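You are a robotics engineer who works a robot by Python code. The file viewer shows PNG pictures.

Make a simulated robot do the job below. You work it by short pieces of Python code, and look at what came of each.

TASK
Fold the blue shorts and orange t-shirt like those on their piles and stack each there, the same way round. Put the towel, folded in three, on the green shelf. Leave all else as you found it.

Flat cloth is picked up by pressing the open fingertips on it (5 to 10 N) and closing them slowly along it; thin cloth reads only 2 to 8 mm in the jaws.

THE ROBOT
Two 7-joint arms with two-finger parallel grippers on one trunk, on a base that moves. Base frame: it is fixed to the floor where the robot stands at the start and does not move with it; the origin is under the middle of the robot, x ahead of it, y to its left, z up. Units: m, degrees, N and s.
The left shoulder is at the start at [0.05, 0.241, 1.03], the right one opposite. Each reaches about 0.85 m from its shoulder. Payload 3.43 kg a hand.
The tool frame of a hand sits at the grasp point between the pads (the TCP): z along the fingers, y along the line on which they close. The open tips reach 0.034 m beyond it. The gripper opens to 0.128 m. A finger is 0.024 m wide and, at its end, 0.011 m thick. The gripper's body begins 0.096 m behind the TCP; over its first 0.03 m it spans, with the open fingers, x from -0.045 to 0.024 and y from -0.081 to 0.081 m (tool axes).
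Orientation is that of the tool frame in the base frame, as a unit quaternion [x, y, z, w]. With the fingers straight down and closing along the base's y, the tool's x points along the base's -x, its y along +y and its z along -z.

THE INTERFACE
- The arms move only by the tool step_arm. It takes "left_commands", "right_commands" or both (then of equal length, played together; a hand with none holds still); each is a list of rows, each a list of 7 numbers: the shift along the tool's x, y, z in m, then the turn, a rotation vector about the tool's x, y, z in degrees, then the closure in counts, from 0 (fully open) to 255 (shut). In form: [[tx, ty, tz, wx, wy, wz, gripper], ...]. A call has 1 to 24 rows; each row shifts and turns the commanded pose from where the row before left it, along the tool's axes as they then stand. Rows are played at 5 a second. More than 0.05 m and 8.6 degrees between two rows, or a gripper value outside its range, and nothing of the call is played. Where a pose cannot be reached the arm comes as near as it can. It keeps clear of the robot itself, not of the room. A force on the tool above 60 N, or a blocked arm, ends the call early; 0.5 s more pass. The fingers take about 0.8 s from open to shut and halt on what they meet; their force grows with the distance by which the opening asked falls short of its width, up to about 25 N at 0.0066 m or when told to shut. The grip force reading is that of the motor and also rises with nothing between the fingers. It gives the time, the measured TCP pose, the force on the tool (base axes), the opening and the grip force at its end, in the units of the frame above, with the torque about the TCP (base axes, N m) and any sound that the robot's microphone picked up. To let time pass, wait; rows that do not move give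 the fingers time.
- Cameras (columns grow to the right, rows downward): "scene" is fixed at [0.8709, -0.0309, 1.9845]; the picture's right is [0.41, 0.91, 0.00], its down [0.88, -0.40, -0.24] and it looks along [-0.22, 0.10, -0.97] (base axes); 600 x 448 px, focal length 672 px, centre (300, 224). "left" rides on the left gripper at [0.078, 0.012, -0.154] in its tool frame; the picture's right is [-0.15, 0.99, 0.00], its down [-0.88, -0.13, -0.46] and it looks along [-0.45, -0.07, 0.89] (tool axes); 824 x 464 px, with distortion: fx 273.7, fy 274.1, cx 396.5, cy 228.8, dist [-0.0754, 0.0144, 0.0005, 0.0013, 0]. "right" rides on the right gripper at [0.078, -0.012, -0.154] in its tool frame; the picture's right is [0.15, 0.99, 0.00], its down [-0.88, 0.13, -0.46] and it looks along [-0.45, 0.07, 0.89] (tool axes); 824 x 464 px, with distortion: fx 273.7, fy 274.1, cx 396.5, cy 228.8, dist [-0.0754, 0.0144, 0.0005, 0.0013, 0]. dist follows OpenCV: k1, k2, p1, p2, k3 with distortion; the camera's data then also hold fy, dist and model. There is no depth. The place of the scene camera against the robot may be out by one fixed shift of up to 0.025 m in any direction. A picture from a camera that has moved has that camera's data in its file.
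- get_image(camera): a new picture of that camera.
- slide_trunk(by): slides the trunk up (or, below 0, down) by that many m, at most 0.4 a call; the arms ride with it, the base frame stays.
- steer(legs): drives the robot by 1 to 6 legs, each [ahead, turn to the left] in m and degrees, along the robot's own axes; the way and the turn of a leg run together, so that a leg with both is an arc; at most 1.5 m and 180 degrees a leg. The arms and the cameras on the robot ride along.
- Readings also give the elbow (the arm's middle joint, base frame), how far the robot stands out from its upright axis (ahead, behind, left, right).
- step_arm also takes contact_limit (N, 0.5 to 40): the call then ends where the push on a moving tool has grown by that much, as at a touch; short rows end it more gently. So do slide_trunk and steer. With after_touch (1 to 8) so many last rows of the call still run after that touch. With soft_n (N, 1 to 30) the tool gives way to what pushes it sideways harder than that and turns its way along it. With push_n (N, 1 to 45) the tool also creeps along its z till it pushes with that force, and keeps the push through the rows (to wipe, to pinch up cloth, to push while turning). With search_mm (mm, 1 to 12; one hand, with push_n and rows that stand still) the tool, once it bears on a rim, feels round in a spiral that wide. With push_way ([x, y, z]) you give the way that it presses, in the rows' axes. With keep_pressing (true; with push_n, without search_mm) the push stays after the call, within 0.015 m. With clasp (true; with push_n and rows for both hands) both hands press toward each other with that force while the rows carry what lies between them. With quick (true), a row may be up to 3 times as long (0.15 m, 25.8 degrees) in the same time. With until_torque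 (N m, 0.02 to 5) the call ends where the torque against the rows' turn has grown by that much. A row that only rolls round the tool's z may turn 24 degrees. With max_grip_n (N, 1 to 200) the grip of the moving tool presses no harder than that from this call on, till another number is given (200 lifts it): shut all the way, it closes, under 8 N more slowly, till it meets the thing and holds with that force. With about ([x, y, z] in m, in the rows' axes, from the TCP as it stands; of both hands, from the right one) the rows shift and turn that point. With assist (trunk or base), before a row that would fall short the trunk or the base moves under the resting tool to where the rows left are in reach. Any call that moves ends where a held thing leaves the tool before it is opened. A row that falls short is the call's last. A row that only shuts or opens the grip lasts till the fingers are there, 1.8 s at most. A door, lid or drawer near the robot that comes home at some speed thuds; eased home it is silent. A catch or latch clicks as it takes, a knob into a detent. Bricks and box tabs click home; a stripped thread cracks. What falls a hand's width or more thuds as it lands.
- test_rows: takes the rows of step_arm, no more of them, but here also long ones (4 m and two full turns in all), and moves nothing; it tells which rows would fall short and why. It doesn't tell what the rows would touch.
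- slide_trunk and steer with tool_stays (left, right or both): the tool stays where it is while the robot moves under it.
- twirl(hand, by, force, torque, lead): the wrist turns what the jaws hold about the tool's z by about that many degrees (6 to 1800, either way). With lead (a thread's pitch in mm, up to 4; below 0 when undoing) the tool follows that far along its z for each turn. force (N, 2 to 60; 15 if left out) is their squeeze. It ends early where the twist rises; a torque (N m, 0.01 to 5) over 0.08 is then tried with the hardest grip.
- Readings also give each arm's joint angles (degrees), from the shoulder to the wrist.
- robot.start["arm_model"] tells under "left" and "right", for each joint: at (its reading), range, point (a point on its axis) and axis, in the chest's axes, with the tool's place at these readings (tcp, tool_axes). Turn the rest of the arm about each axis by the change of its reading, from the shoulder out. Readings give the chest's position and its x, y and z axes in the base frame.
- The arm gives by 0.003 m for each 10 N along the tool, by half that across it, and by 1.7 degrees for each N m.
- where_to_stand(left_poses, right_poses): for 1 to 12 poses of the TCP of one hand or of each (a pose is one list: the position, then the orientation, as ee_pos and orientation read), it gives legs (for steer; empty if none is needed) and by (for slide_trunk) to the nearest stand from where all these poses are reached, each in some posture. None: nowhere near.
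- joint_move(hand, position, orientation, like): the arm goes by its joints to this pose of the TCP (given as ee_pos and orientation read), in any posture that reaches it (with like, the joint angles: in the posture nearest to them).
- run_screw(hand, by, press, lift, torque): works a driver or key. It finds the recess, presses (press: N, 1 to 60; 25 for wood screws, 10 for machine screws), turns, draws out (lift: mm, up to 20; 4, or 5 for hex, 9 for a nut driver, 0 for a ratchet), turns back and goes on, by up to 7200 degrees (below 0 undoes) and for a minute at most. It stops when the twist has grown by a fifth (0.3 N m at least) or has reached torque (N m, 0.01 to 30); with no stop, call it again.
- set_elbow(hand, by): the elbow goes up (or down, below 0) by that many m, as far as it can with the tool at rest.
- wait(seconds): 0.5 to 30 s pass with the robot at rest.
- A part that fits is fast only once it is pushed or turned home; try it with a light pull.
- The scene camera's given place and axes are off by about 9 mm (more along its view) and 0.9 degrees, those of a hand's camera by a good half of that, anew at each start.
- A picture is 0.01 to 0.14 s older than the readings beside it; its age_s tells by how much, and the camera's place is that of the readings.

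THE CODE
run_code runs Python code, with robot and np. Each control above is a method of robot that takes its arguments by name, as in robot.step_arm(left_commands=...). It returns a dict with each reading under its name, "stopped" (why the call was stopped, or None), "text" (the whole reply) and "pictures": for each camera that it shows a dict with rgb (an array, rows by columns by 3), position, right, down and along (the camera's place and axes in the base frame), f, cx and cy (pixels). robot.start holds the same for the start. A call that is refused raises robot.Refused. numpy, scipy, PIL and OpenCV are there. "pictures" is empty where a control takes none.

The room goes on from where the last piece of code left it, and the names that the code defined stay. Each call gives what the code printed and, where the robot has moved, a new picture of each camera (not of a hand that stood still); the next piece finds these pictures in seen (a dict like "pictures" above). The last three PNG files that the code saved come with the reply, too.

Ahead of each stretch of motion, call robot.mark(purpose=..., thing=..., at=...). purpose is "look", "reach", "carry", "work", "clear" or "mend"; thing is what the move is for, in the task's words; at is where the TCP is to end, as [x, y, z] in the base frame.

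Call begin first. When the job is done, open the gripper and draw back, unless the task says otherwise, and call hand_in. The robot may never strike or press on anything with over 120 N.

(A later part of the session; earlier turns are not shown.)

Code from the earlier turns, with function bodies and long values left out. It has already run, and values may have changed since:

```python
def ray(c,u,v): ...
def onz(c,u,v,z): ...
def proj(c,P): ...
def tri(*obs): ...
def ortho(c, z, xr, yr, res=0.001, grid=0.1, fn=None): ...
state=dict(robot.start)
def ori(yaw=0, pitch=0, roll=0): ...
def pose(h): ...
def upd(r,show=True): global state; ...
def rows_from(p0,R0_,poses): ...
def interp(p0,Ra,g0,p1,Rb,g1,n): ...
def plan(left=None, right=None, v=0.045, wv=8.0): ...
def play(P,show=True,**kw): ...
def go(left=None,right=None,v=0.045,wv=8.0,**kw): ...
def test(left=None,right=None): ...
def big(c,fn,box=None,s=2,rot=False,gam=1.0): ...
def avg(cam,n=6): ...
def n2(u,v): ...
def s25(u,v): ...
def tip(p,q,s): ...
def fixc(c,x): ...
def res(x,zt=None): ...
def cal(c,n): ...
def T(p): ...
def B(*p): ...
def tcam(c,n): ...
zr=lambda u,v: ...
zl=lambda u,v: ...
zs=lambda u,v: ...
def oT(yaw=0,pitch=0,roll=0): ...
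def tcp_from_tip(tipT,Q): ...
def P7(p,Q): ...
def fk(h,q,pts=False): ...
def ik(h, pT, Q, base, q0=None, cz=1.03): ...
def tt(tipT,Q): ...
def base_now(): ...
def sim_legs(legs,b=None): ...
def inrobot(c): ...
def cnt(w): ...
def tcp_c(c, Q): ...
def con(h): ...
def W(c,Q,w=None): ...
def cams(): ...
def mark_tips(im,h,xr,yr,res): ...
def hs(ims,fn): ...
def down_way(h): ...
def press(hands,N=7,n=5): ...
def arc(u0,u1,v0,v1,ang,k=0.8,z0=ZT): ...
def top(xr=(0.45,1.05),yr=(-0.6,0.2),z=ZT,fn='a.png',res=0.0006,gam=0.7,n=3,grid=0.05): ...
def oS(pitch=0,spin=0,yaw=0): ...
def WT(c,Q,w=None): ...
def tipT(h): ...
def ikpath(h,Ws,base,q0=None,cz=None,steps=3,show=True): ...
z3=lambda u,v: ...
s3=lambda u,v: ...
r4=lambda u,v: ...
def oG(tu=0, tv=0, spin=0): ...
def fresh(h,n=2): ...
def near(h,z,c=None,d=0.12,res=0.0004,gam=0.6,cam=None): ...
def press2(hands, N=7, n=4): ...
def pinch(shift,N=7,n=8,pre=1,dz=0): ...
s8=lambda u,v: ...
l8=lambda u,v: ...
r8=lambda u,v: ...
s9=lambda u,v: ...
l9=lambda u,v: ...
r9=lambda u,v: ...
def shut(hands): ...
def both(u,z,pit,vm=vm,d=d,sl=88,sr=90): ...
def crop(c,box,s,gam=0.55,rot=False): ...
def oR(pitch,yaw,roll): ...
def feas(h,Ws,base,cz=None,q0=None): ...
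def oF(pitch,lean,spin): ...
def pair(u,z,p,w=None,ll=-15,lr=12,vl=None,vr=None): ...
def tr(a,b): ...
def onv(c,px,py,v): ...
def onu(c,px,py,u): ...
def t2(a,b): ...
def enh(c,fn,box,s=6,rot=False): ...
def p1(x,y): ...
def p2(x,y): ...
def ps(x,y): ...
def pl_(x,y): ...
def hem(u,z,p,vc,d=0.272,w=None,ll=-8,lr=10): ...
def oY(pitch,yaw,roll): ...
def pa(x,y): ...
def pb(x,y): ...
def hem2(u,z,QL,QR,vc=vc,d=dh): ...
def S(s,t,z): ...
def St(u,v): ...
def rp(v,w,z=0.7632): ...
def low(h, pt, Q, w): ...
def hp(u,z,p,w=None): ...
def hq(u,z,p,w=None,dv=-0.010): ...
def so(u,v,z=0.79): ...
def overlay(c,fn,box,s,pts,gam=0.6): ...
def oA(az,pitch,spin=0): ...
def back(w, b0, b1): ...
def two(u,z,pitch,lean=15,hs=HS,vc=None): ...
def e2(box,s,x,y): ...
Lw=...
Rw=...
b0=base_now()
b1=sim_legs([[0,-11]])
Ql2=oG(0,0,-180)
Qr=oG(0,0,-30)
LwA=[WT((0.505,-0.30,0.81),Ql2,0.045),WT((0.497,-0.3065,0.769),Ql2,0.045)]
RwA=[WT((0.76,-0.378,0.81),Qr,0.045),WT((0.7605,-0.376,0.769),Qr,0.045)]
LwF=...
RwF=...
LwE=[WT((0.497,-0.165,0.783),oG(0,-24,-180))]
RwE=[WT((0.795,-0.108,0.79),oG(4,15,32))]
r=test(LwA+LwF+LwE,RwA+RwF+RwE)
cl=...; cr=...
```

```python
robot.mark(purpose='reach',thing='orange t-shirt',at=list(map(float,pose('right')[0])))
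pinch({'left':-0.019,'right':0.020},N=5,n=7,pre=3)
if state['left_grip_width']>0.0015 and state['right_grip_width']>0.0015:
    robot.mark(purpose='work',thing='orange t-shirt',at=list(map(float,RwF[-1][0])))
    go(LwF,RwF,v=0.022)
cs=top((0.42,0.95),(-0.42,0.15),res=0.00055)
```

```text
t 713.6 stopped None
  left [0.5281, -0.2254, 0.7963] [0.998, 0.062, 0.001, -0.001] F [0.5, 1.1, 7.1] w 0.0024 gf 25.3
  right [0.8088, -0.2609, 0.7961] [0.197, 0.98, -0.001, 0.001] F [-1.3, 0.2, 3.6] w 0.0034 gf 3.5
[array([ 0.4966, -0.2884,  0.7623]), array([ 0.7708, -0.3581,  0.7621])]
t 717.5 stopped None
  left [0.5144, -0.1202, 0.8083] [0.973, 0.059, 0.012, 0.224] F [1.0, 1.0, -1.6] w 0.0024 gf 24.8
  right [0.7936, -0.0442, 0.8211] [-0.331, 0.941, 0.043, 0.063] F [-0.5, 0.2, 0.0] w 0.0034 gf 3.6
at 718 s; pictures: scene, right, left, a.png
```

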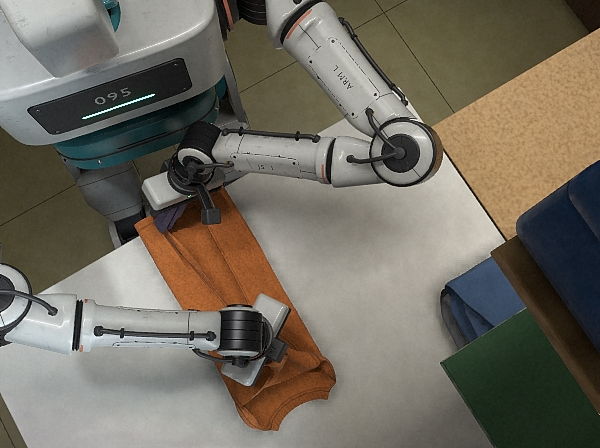

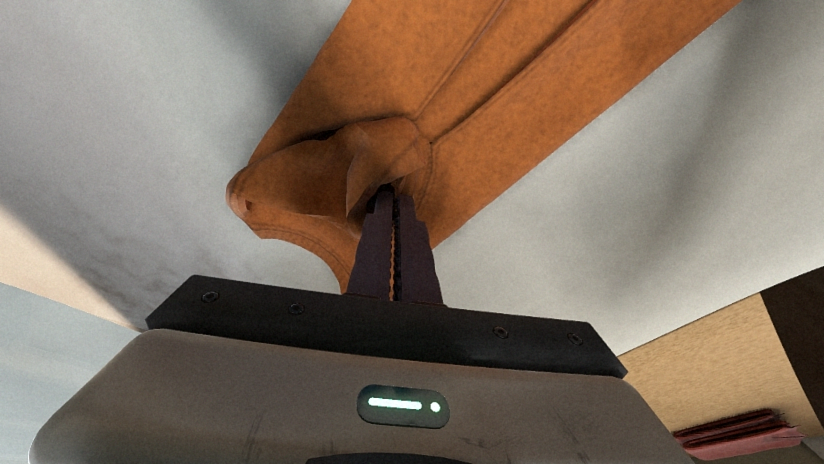

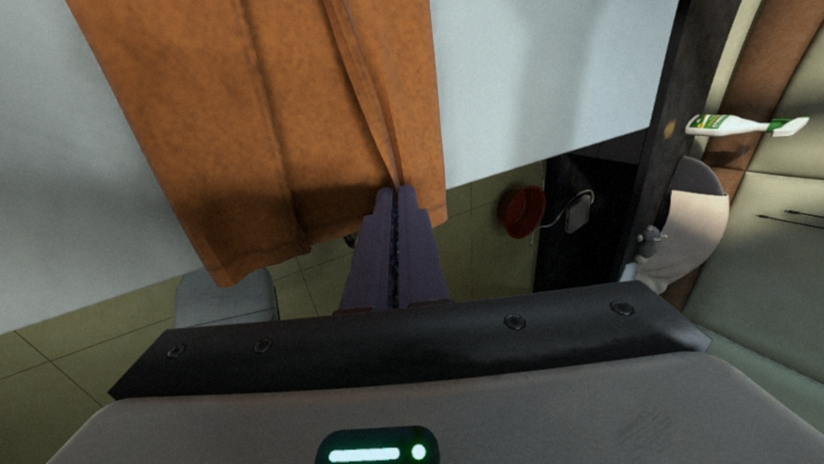

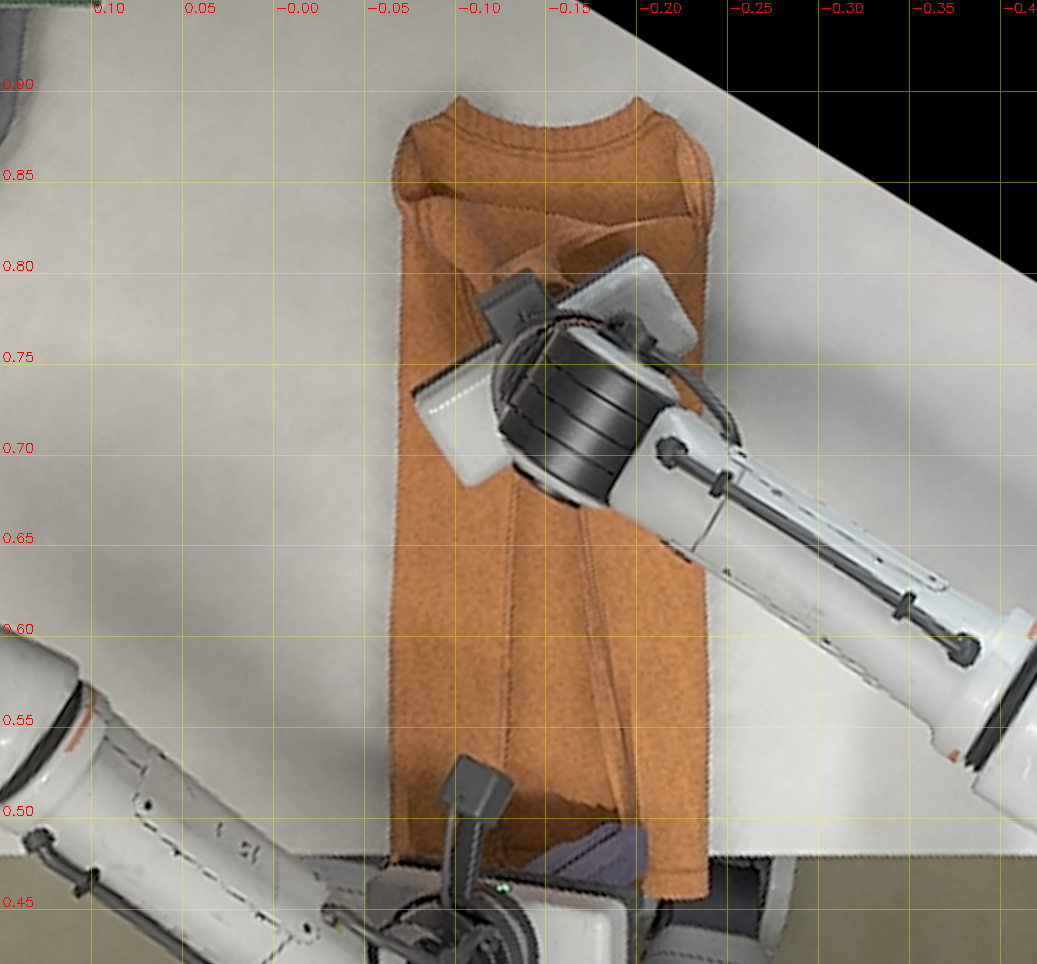

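```python
Lw=[WT((0.496,-0.198,0.778),oG(0,-28,-180)),WT((0.496,-0.192,0.778),oG(0,-28,-180),0.022),WT((0.498,-0.163,0.783),oG(0,-24,-180),0.025),WT((0.60,-0.11,0.85),oG(0,-12,-135),0.035),WT((0.80,0.0,0.86),oG(0,-6,-100),0.045)]
Rw=[WT((0.783,-0.145,0.786),oG(6,2,32)),WT((0.784,-0.139,0.786),oG(6,2,32),0.022),WT((0.795,-0.112,0.795),oG(4,12,32),0.025),WT((0.81,-0.17,0.85),oG(2,10,55),0.035),WT((0.83,-0.30,0.86),oG(0,8,80),0.045)]
r=test(Lw,Rw)
if 'every row is in reach' in r['text']:
    robot.mark(purpose='clear',thing='orange t-shirt',at=list(map(float,Lw[-1][0])))
    go(Lw,Rw,v=[0.004,0.0016,0.01,0.04,0.045])
    cs=top((0.42,0.95),(-0.42,0.15),res=0.00055)
    cl=fresh('left',2);cr=fresh('right',2)
```

```text
every row is in reach
t 722.7 stopped None
  left [0.7923, 0.1024, 0.8933] [0.722, 0.69, -0.03, 0.043] F [-0.3, 1.0, -0.6] w 0.0462 gf 0.1
  right [0.8614, -0.2006, 0.8933] [-0.687, 0.723, 0.055, 0.04] F [-0.4, 1.0, 0.8] w 0.0462 gf 0.1
at 723 s; pictures: scene, right, left, a.png
```

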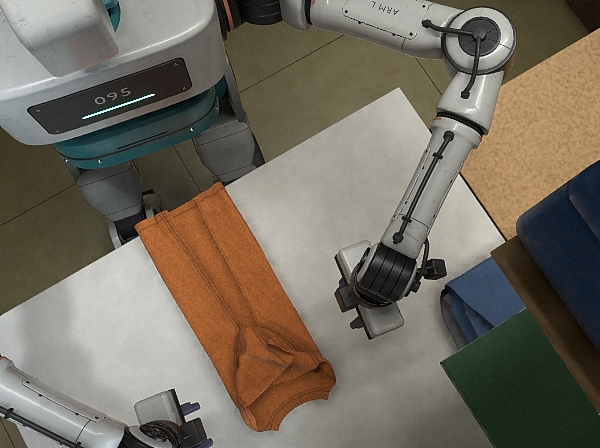

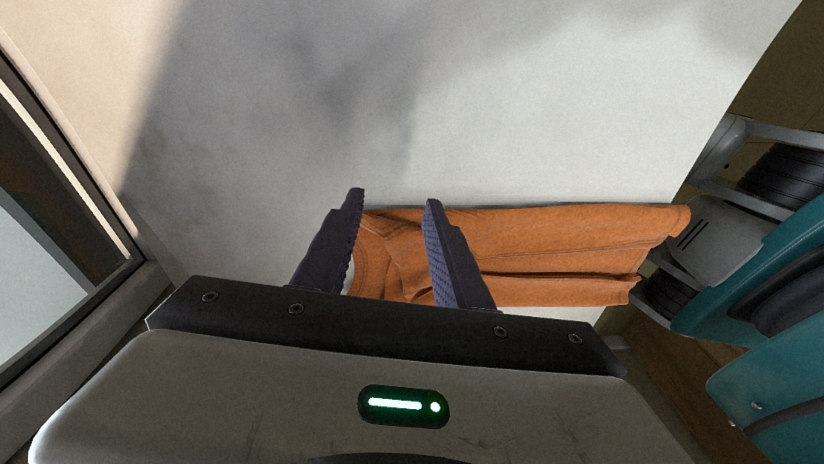

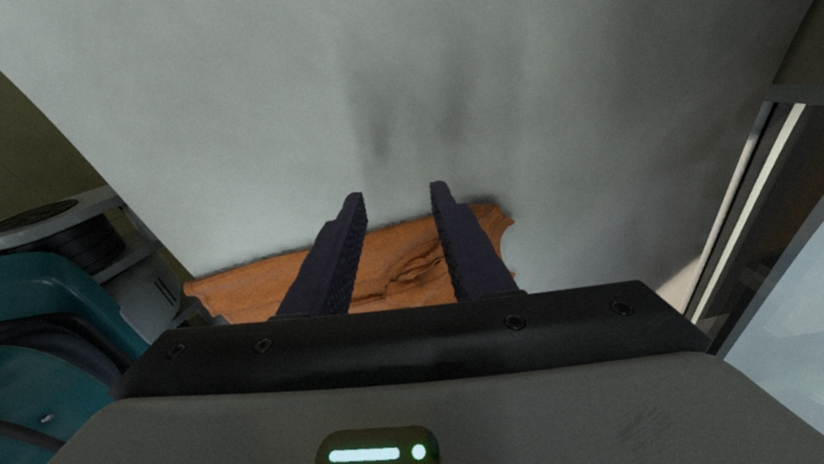

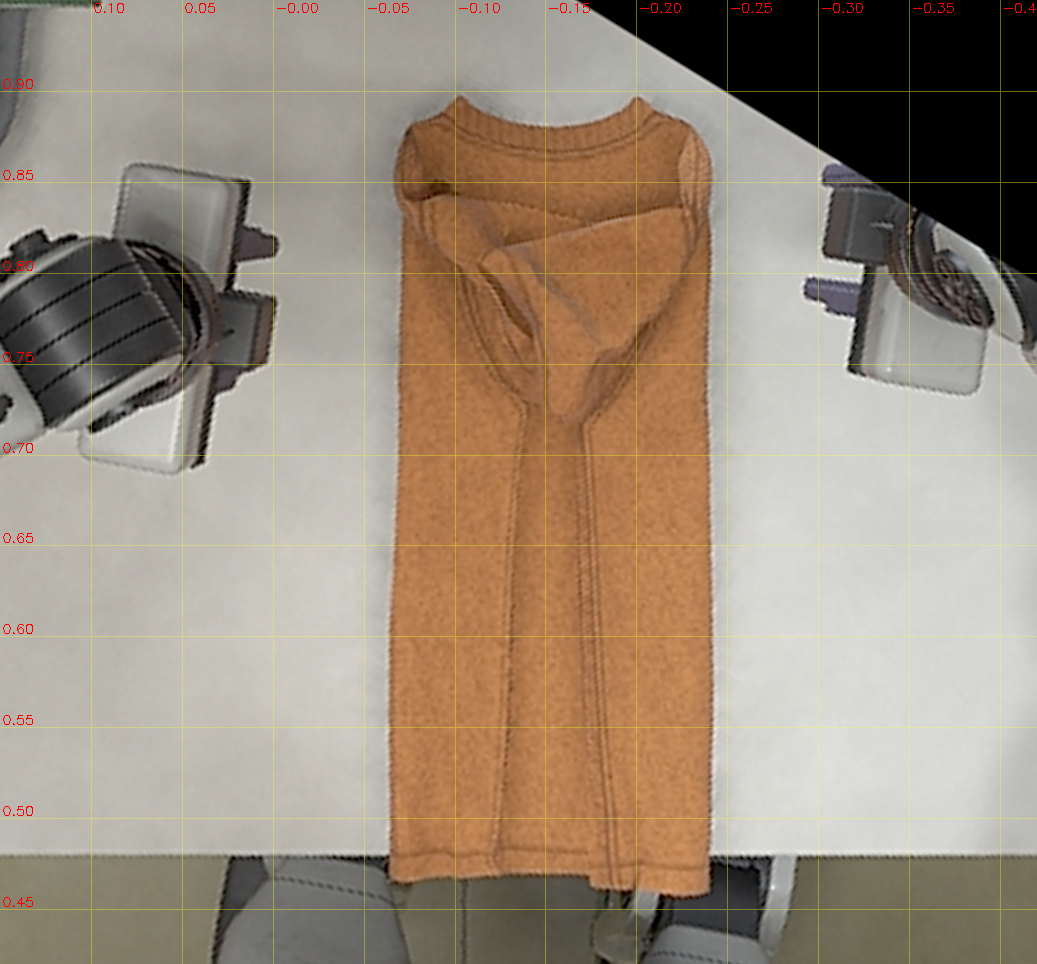

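```python
VC=-0.1535
def tw(u,z,pitch,lean=4,w=None,hs=0.068,f=None):
    f=f or WT
    return f((u,VC+hs,z),oF(pitch,-lean,-90),w),f((u,VC-hs,z),oF(pitch,lean,90),w)
def LR(sq): return [s[0] for s in sq],[s[1] for s in sq]
b0=base_now();b1=sim_legs([[0,9]])
sq=[tw(0.866,0.83,0,3,0.061),tw(0.866,0.777,0,3,0.061)]
Lw,Rw=LR(sq)
r=test([back(w,b0,b1) for w in Lw],[back(w,b0,b1) for w in Rw])
print([T(back(w,b1,b0)[0]).round(3) for w in [(*pose('left'),0),(*pose('right'),0)]])
```

```text
every row is in reach
[array([0.772, 0.085, 0.893]), array([ 0.852, -0.216,  0.893])]
at 723 s; pictures: scene
```

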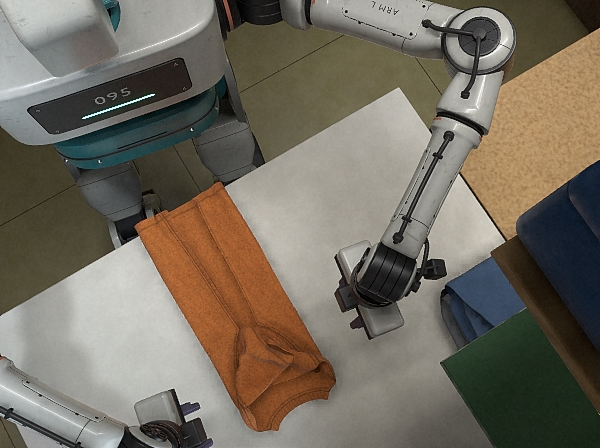

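```python
robot.mark(purpose='reach',thing='orange t-shirt',at=list(map(float,Lw[-1][0])))
upd(robot.steer(legs=[[0,9]]));print(base_now())
r=test(Lw,Rw)
if 'every row is in reach' in r['text']:
    go(Lw,Rw,v=[0.035,0.015])
    cl=fresh('left',2);cr=fresh('right',2)
    big(cl,'a.png',(200,60,600,330),2.5,gam=0.55);big(cr,'b.png',(200,60,600,330),2.5,gam=0.55)
    print(tipT('left'),tipT('right'))
```

```text
t 724.1 stopped None
  left [0.7577, 0.1761, 0.8936] [0.668, 0.742, -0.026, 0.046] F [0.4, 1.7, -1.8] w 0.0462 gf 0.0
  right [0.8712, -0.1128, 0.8936] [0.74, -0.669, -0.058, -0.036] F [1.0, 0.6, -1.3] w 0.0462 gf 0.1
(np.float64(0.275), np.float64(-0.122), -2.2)
every row is in reach
t 726.5 stopped None
  left [0.87, 0.0238, 0.8105] [0.662, 0.749, -0.017, 0.02] F [0.5, 1.2, -1.5] w 0.0612 gf 0.0
  right [0.8869, -0.1157, 0.8103] [0.748, -0.664, -0.021, -0.017] F [0.3, -0.4, -0.6] w 0.0615 gf 0.2
[ 0.8664 -0.0848  0.7765] [ 0.866  -0.2217  0.7763]
at 727 s; pictures: scene, right, left, a.png, b.png
```

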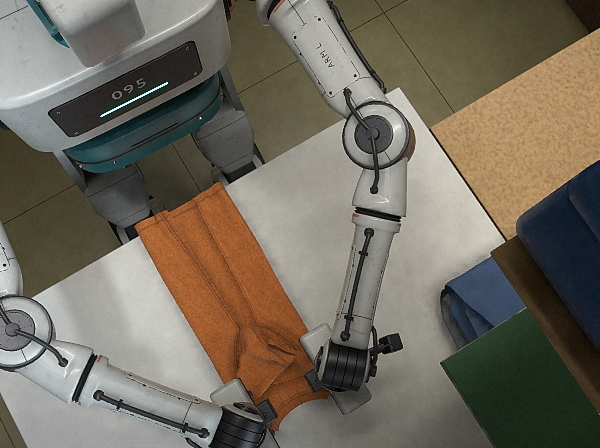

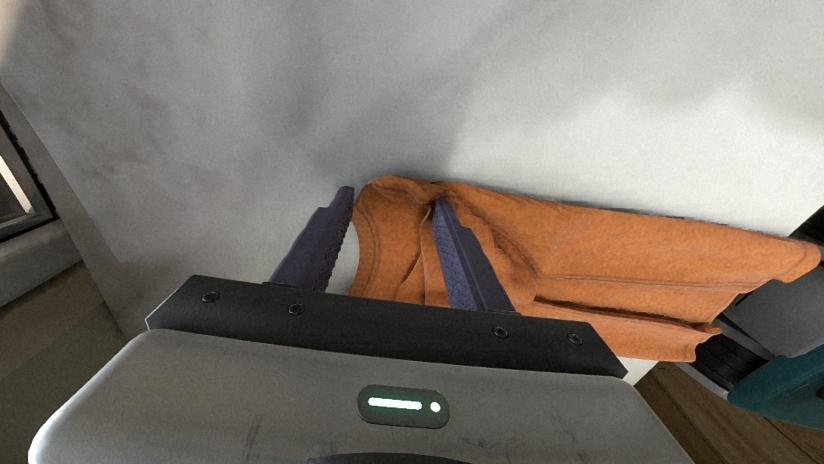

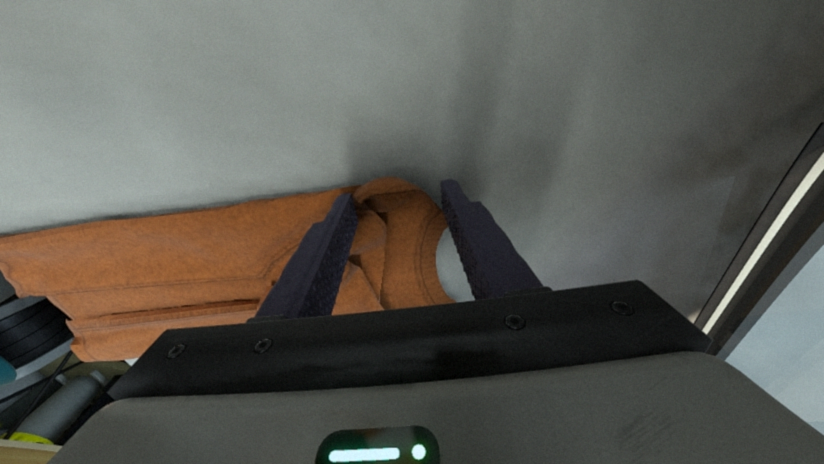

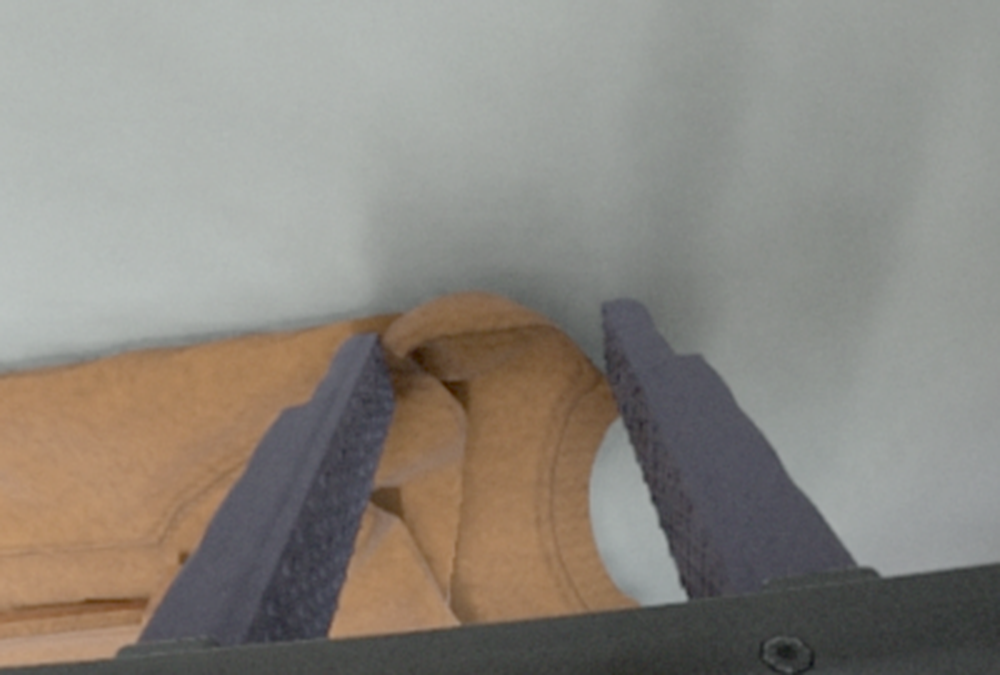

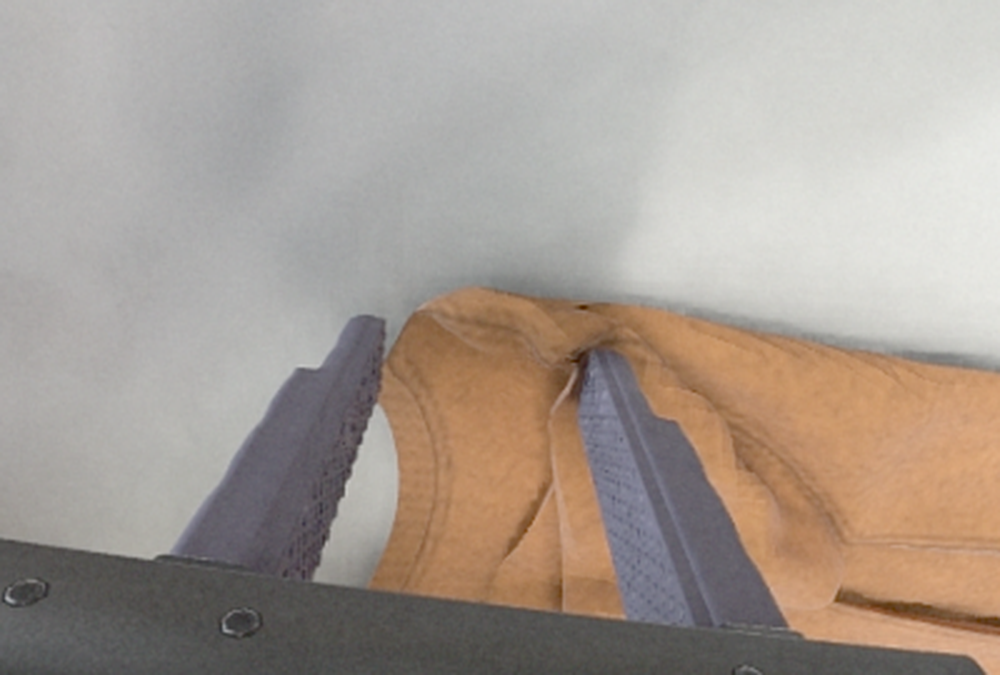

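```python
robot.mark(purpose='reach',thing='orange t-shirt',at=list(map(float,pose('left')[0])))
pinch({'left':-0.027,'right':0.027},N=6,n=8,pre=5)
cl=fresh('left',2);cr=fresh('right',2)
big(cl,'a.png',(200,60,600,330),2.5,gam=0.55);big(cr,'b.png',(200,60,600,330),2.5,gam=0.55)
```

```text
t 730.0 stopped None
  left [0.844, 0.019, 0.7998] [0.662, 0.749, -0.018, 0.022] F [0.8, 0.5, 5.6] w 0.0071 gf 8.2
  right [0.8607, -0.1182, 0.8009] [0.749, -0.662, -0.019, -0.021] F [2.0, 1.0, 6.0] w 0.0082 gf 10.5
[array([ 0.84  , -0.0865,  0.7659]), array([ 0.8399, -0.2209,  0.767 ])]
at 731 s; pictures: scene, right, left, a.png, b.png
```

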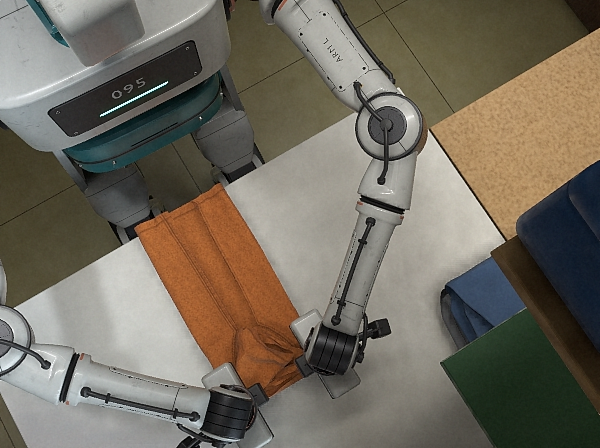

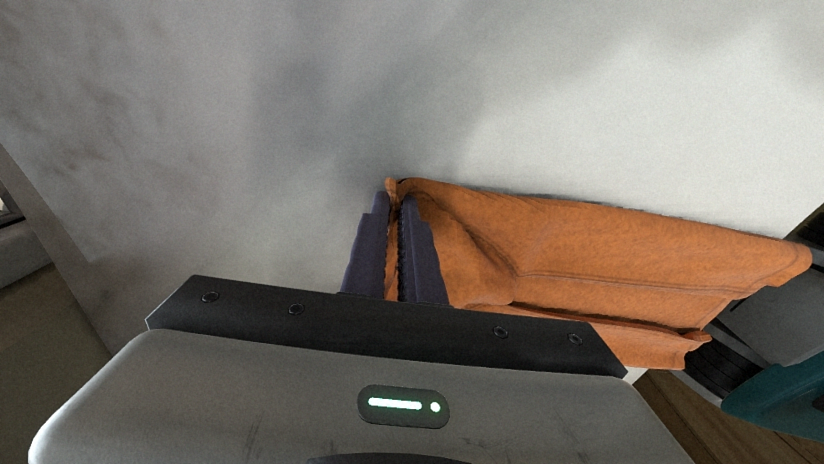

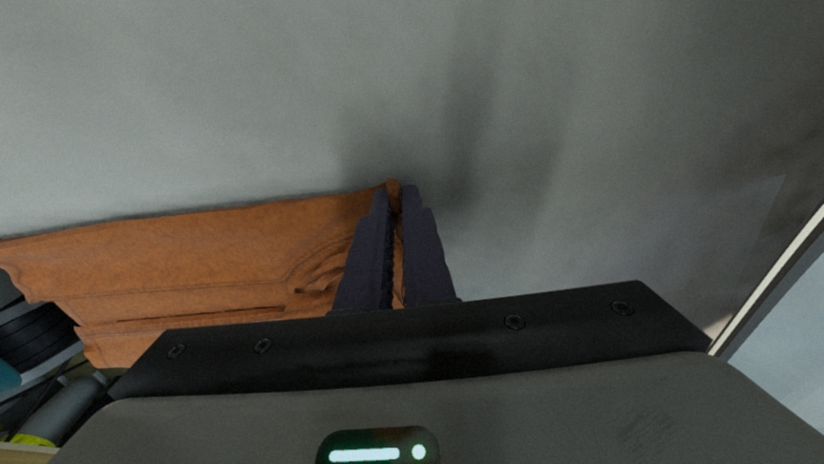

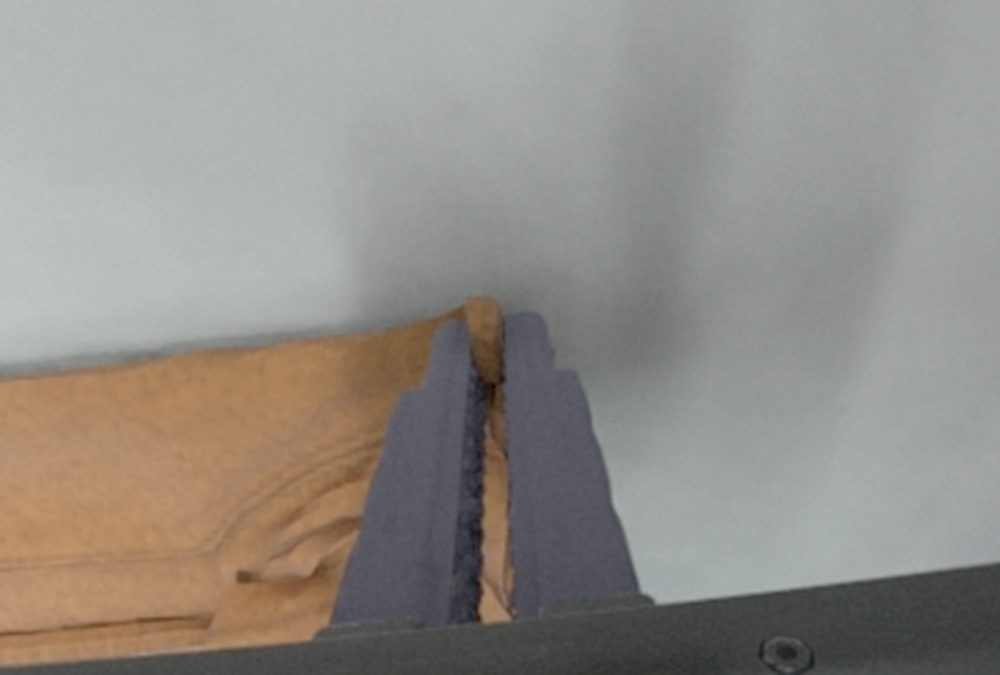

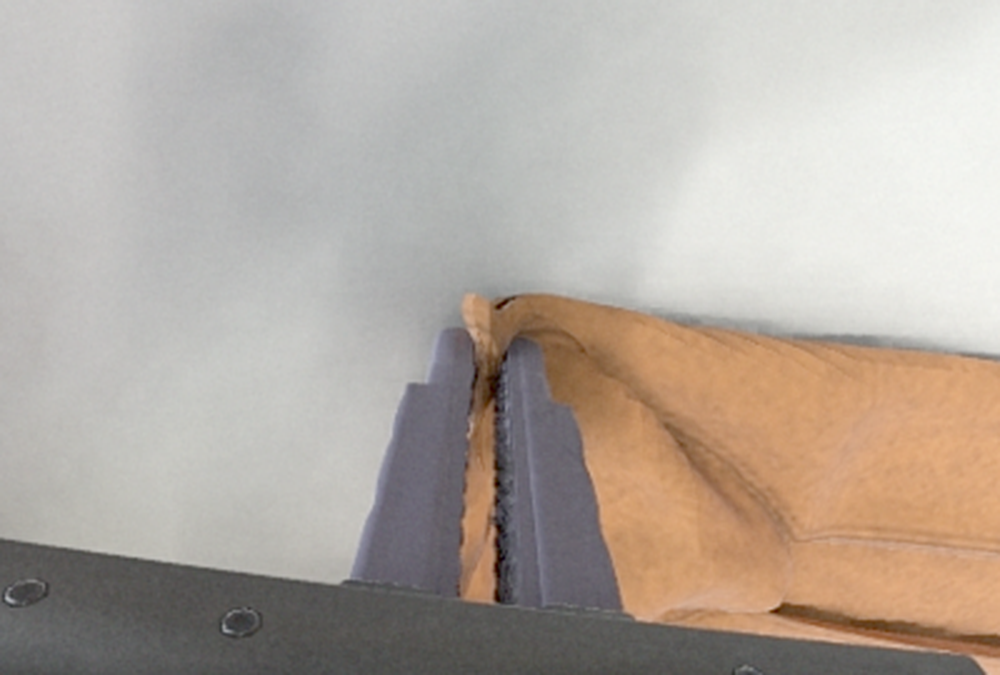

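```python
sq=[tw(0.828,0.815,0,3),tw(0.797,0.866,5,3),tw(0.752,0.902,14,4)]
Lw,Rw=LR(sq)
r=test(Lw,Rw)
if 'every row is in reach' in r['text']:
    robot.mark(purpose='work',thing='orange t-shirt',at=list(map(float,Lw[-1][0])))
    go(Lw,Rw,v=0.022)
    cs=top((0.42,0.95),(-0.42,0.15),res=0.00055)
    b0=base_now();b1=sim_legs([[-0.18,0]]);print(b1)
    sqC=[tw(0.54,0.855,32,5),tw(0.517,0.815,45,5),tw(0.508,0.787,52,5)]
    Lc,Rc=LR(sqC);r=test([back(w,b0,b1) for w in Lc],[back(w,b0,b1) for w in Rc])
```

```text
every row is in reach
t 733.8 stopped None
  left [0.7473, 0.0095, 0.9309] [0.659, 0.742, 0.068, 0.104] F [0.0, -0.2, -1.8] w 0.0068 gf 8.2
  right [0.7654, -0.1309, 0.9322] [0.747, -0.653, 0.054, -0.112] F [0.7, 1.4, -3.1] w 0.0071 gf 9.2
[ 0.095 -0.115 -2.2  ]
every row is in reach
at 734 s; pictures: scene, right, left, a.png
```

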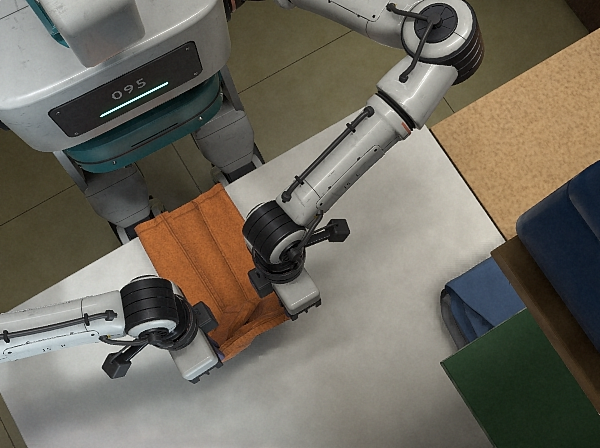

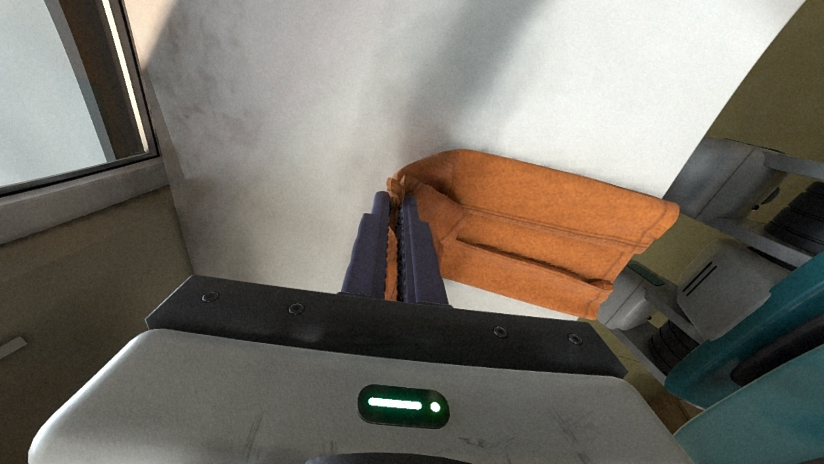

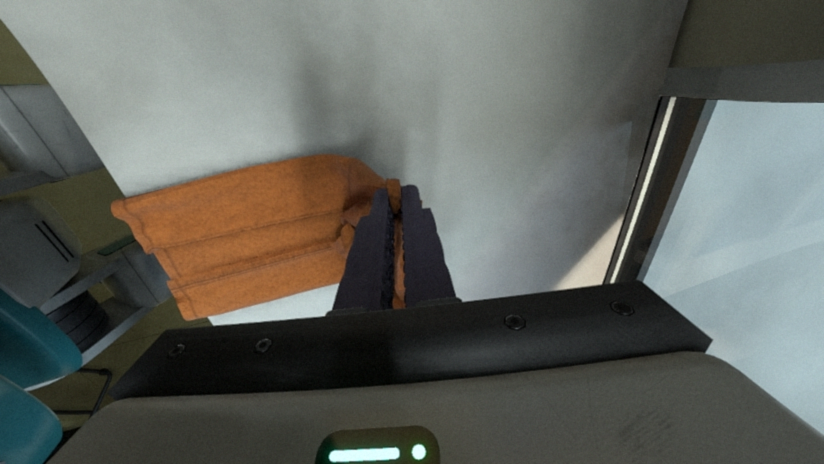

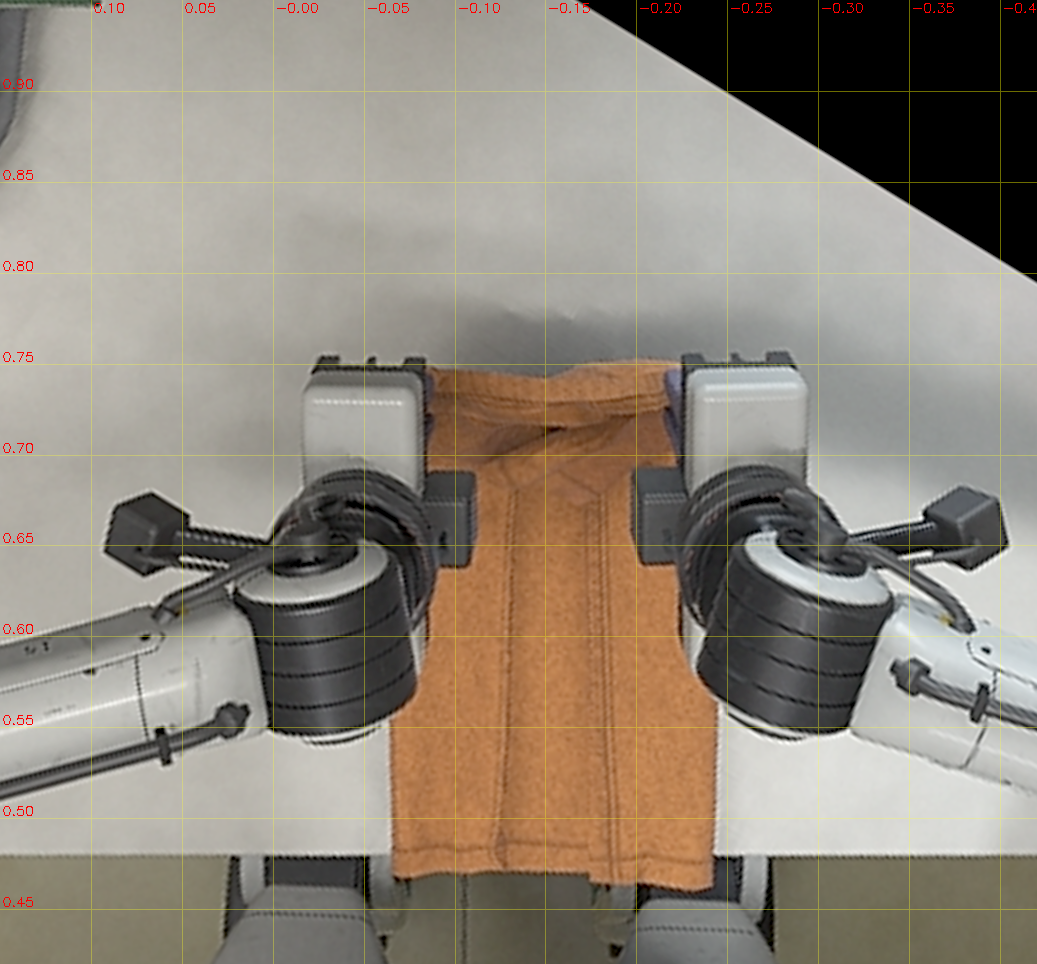

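```python
robot.mark(purpose='work',thing='orange t-shirt',at=list(map(float,Lc[-1][0])))
upd(robot.steer(legs=[[-0.18,-0.7]]));print(base_now(),tipT('left'),tipT('right'))
sqC=[tw(0.545,0.855,32,5),tw(0.522,0.815,45,5),tw(0.514,0.792,52,5)]
Lc,Rc=LR(sqC)
r=test(Lc,Rc)
if 'every row is in reach' in r['text']:
    go(Lc,Rc,v=0.02)
cs=top((0.38,0.80),(-0.38,0.08),res=0.00045)
cl=fresh('left',2);cr=fresh('right',2)
big(cl,'b.png',(200,60,640,330),2.4,gam=0.55);big(cr,'c.png',(160,60,600,330),2.4,gam=0.55)
```

```text
t 736.0 stopped None
  left [0.5731, -0.0131, 0.9311] [0.667, 0.735, 0.069, 0.105] F [-0.4, 0.3, -1.5] w 0.0068 gf 7.8
  right [0.5884, -0.1537, 0.9323] [0.741, -0.66, 0.055, -0.109] F [-1.5, 0.6, 0.2] w 0.0071 gf 9.2
(np.float64(0.098), np.float64(-0.113), -3.5) [ 0.5753 -0.0856  0.8982] [ 0.5731 -0.2226  0.8993]
every row is in reach
t 739.0 stopped None
  left [0.4936, -0.0216, 0.8124] [0.61, 0.66, 0.302, 0.318] F [-0.1, -1.2, -1.6] w 0.0065 gf 7.7
  right [0.5105, -0.1629, 0.8123] [0.685, -0.581, 0.26, -0.356] F [-1.8, -1.0, 0.5] w 0.0071 gf 8.7
at 739 s; pictures: scene, right, left, a.png, b.png, c.png
```

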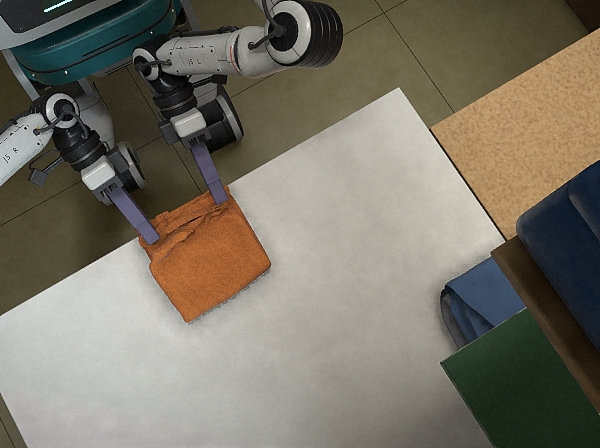

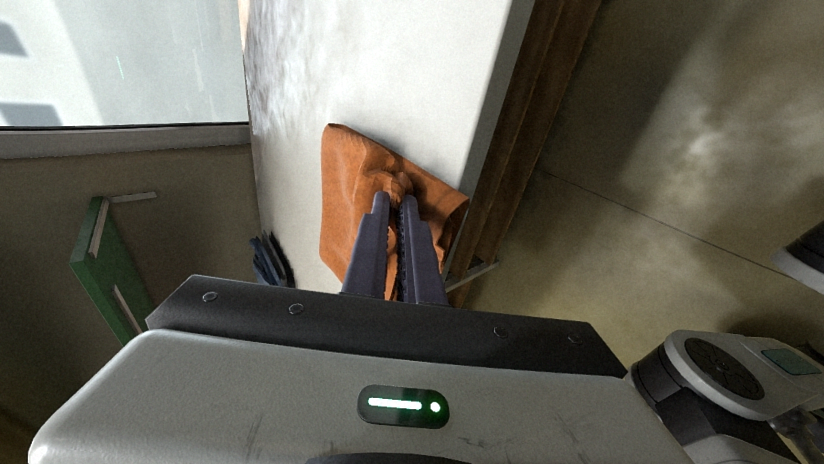

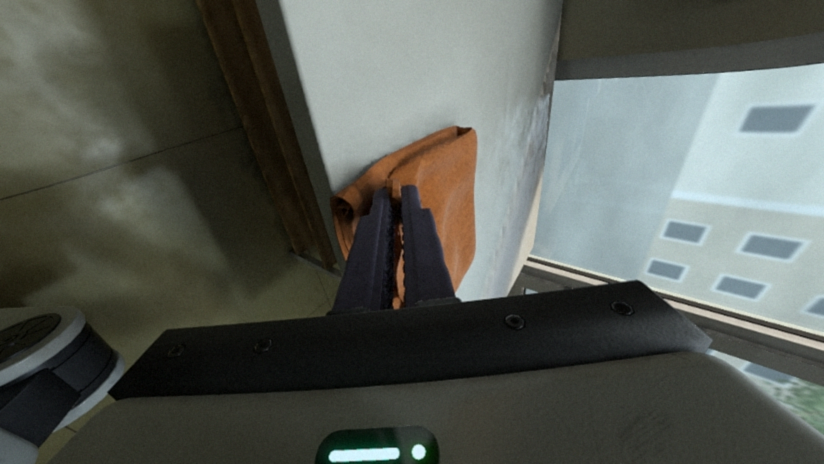

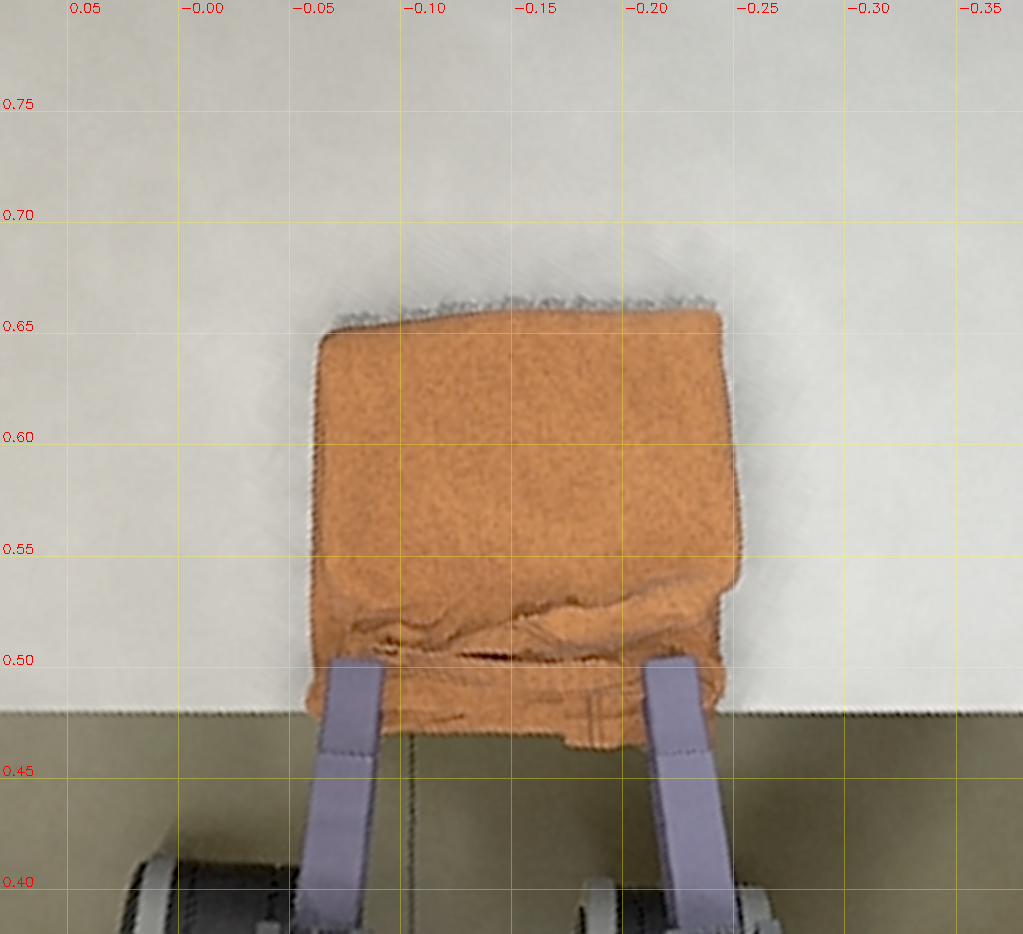

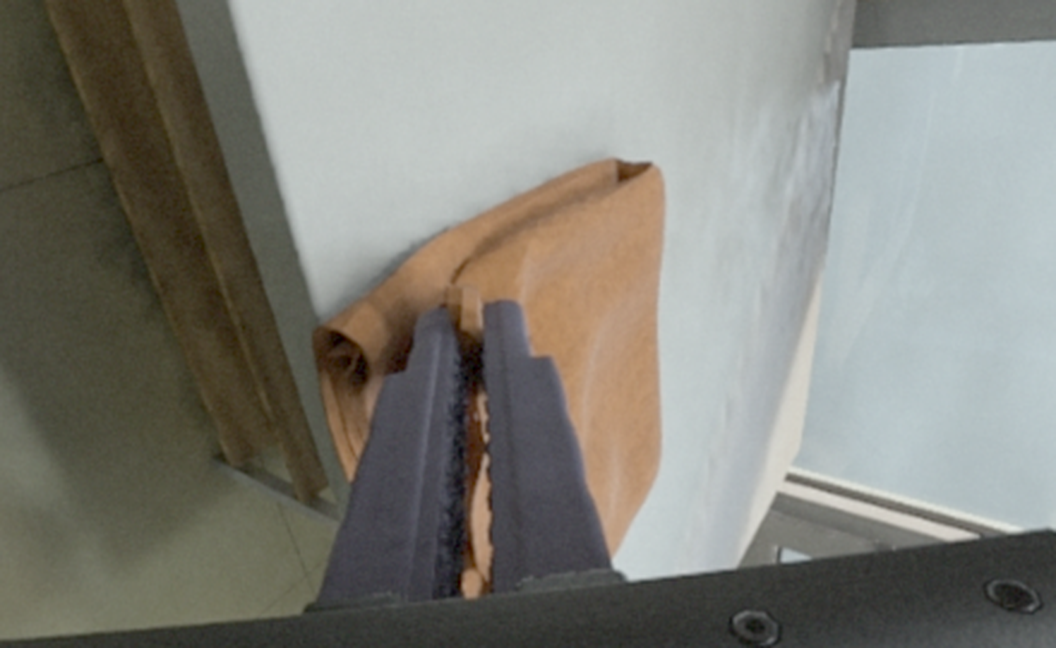

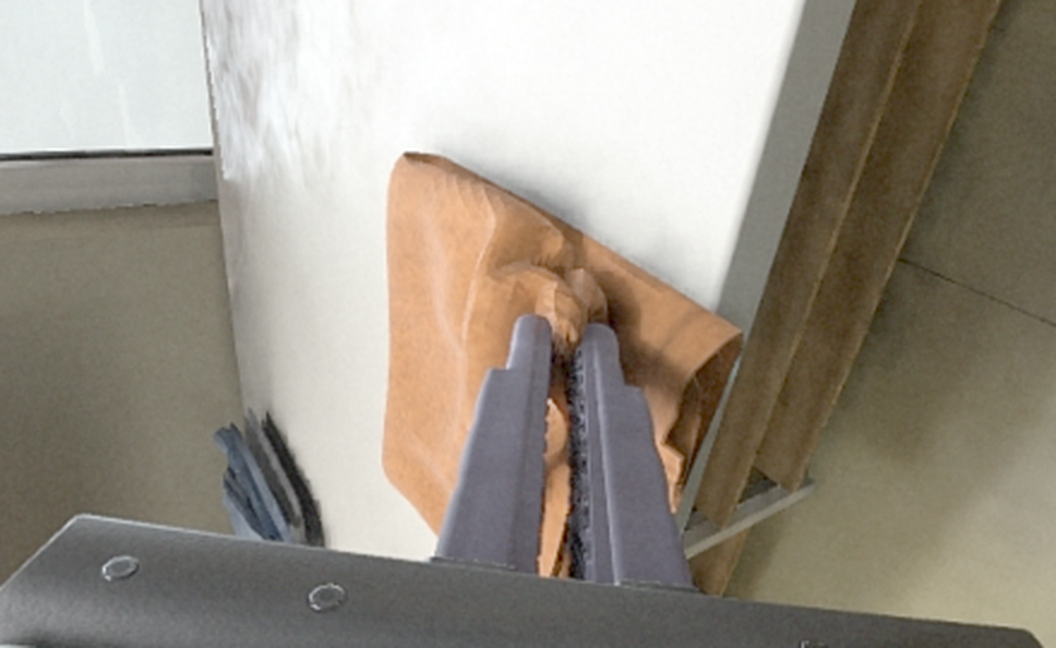

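```python
def tl(u,z,pitch,lean=5,w=0.045,hs=0.068):
    return low('left',(u,VC+hs,z),oF(pitch,-lean,-90),w),low('right',(u,VC-hs,z),oF(pitch,lean,90),w)
sq=[tl(0.508,0.789,52,5,0.045),tl(0.47,0.788,54,5,0.045),tl(0.425,0.775,58,6,0.05)]
Lw,Rw=LR(sq)
r=test(Lw,Rw)
b0=base_now()
for d in (0,0.06,0.1):
    b1=sim_legs([[-d,0]]);L2,R2=LR([tl(0.44,0.755,65,6,0.05),tl(0.478,0.762,65,6,0.045)])
    print(d);r2=test([back(w,b0,b1) for w in L2],[back(w,b0,b1) for w in R2])
```

```text
left hand would fall short: row 2, 3 (row 2: the arm would meet the robot's body; short by 0.007 m and 0.0 degrees; no clear posture reaches the last pose from here; it does with the base -0.1 m ahead and 0.0 to the left; it does with the tool turned by [-1.0, 30.0, -2.0] degrees about the base axes; with assist the robot looks for a place from which the rows are in reach)
right hand would fall short: row 3 (row 3: the arm would meet the robot's body; short by 0.045 m and 4.0 degrees; no clear posture reaches the last pose from here; it does with the base -0.1 m ahead and 0.0 to the left; it does with the tool turned by [-16.0, 19.0, -17.0] degrees about the base axes; with assist the robot looks for a place from which the rows are in reach)
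0
left hand would fall short: row 1, 2 (row 1: the arm would meet the robot's body; short by 0.05 m and 10.0 degrees; the last pose is in reach with the trunk moved by 0.1 m; with assist the robot looks for a place from which the rows are in reach)
right hand would fall short: row 1, 2 (row 1: the arm would meet the robot's body; short by 0.042 m and 7.0 degrees; the last pose is in reach with the trunk moved by 0.05 m; with assist the robot looks for a place from which the rows are in reach)
0.06
left hand would fall short: row 1 (row 1: the arm would meet the robot's body; short by 0.004 m and 2.0 degrees; another posture of the arm reaches the last pose; with assist the robot looks for a place from which the rows are in reach)
0.1
every row is in reach
at 739 s; pictures: scene
```

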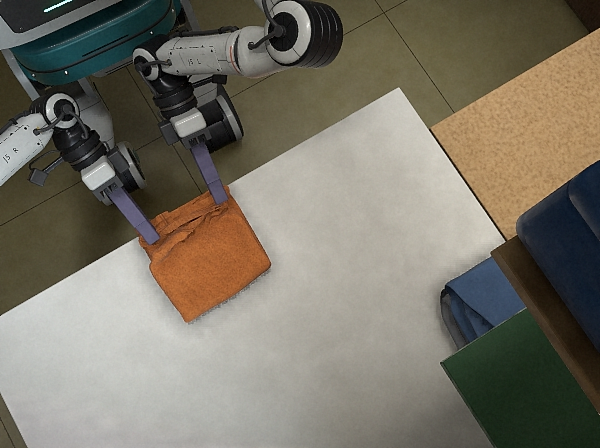

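```python
Lw,Rw=LR([tl(0.508,0.790,52,5,0.045)])
robot.mark(purpose='clear',thing='orange t-shirt',at=list(map(float,B(0.40,VC+0.068,0.82))))
go(Lw,Rw,v=0.004)
upd(robot.steer(legs=[[-0.10,0]]));print(base_now(),tipT('left'),tipT('right'))
cs=top((0.38,0.80),(-0.38,0.08),res=0.00045)
cl=fresh('left',2);cr=fresh('right',2)
big(cl,'b.png',(300,80,560,300),4,gam=0.55);big(cr,'c.png',(240,80,500,300),4,gam=0.55)
```

```text
t 740.5 stopped None
  left [0.502, -0.0212, 0.8284] [0.609, 0.66, 0.303, 0.32] F [-0.7, -1.4, -2.4] w 0.0456 gf 0.1
  right [0.5192, -0.1624, 0.8291] [0.686, -0.581, 0.26, -0.353] F [-1.8, -2.3, 0.3] w 0.0452 gf 0.1
t 741.9 stopped None
  left [0.4001, -0.0275, 0.8282] [0.609, 0.66, 0.303, 0.32] F [-0.5, 0.0, -1.6] w 0.0456 gf 0.0
  right [0.4172, -0.1685, 0.8291] [0.686, -0.581, 0.26, -0.353] F [-0.3, -2.4, 0.3] w 0.0452 gf 0.0
(np.float64(-0.007), np.float64(-0.109), -3.4) [ 0.4204 -0.0793  0.8074] [ 0.42   -0.2154  0.8082]
at 743 s; pictures: scene, right, left, a.png, b.png, c.png
```

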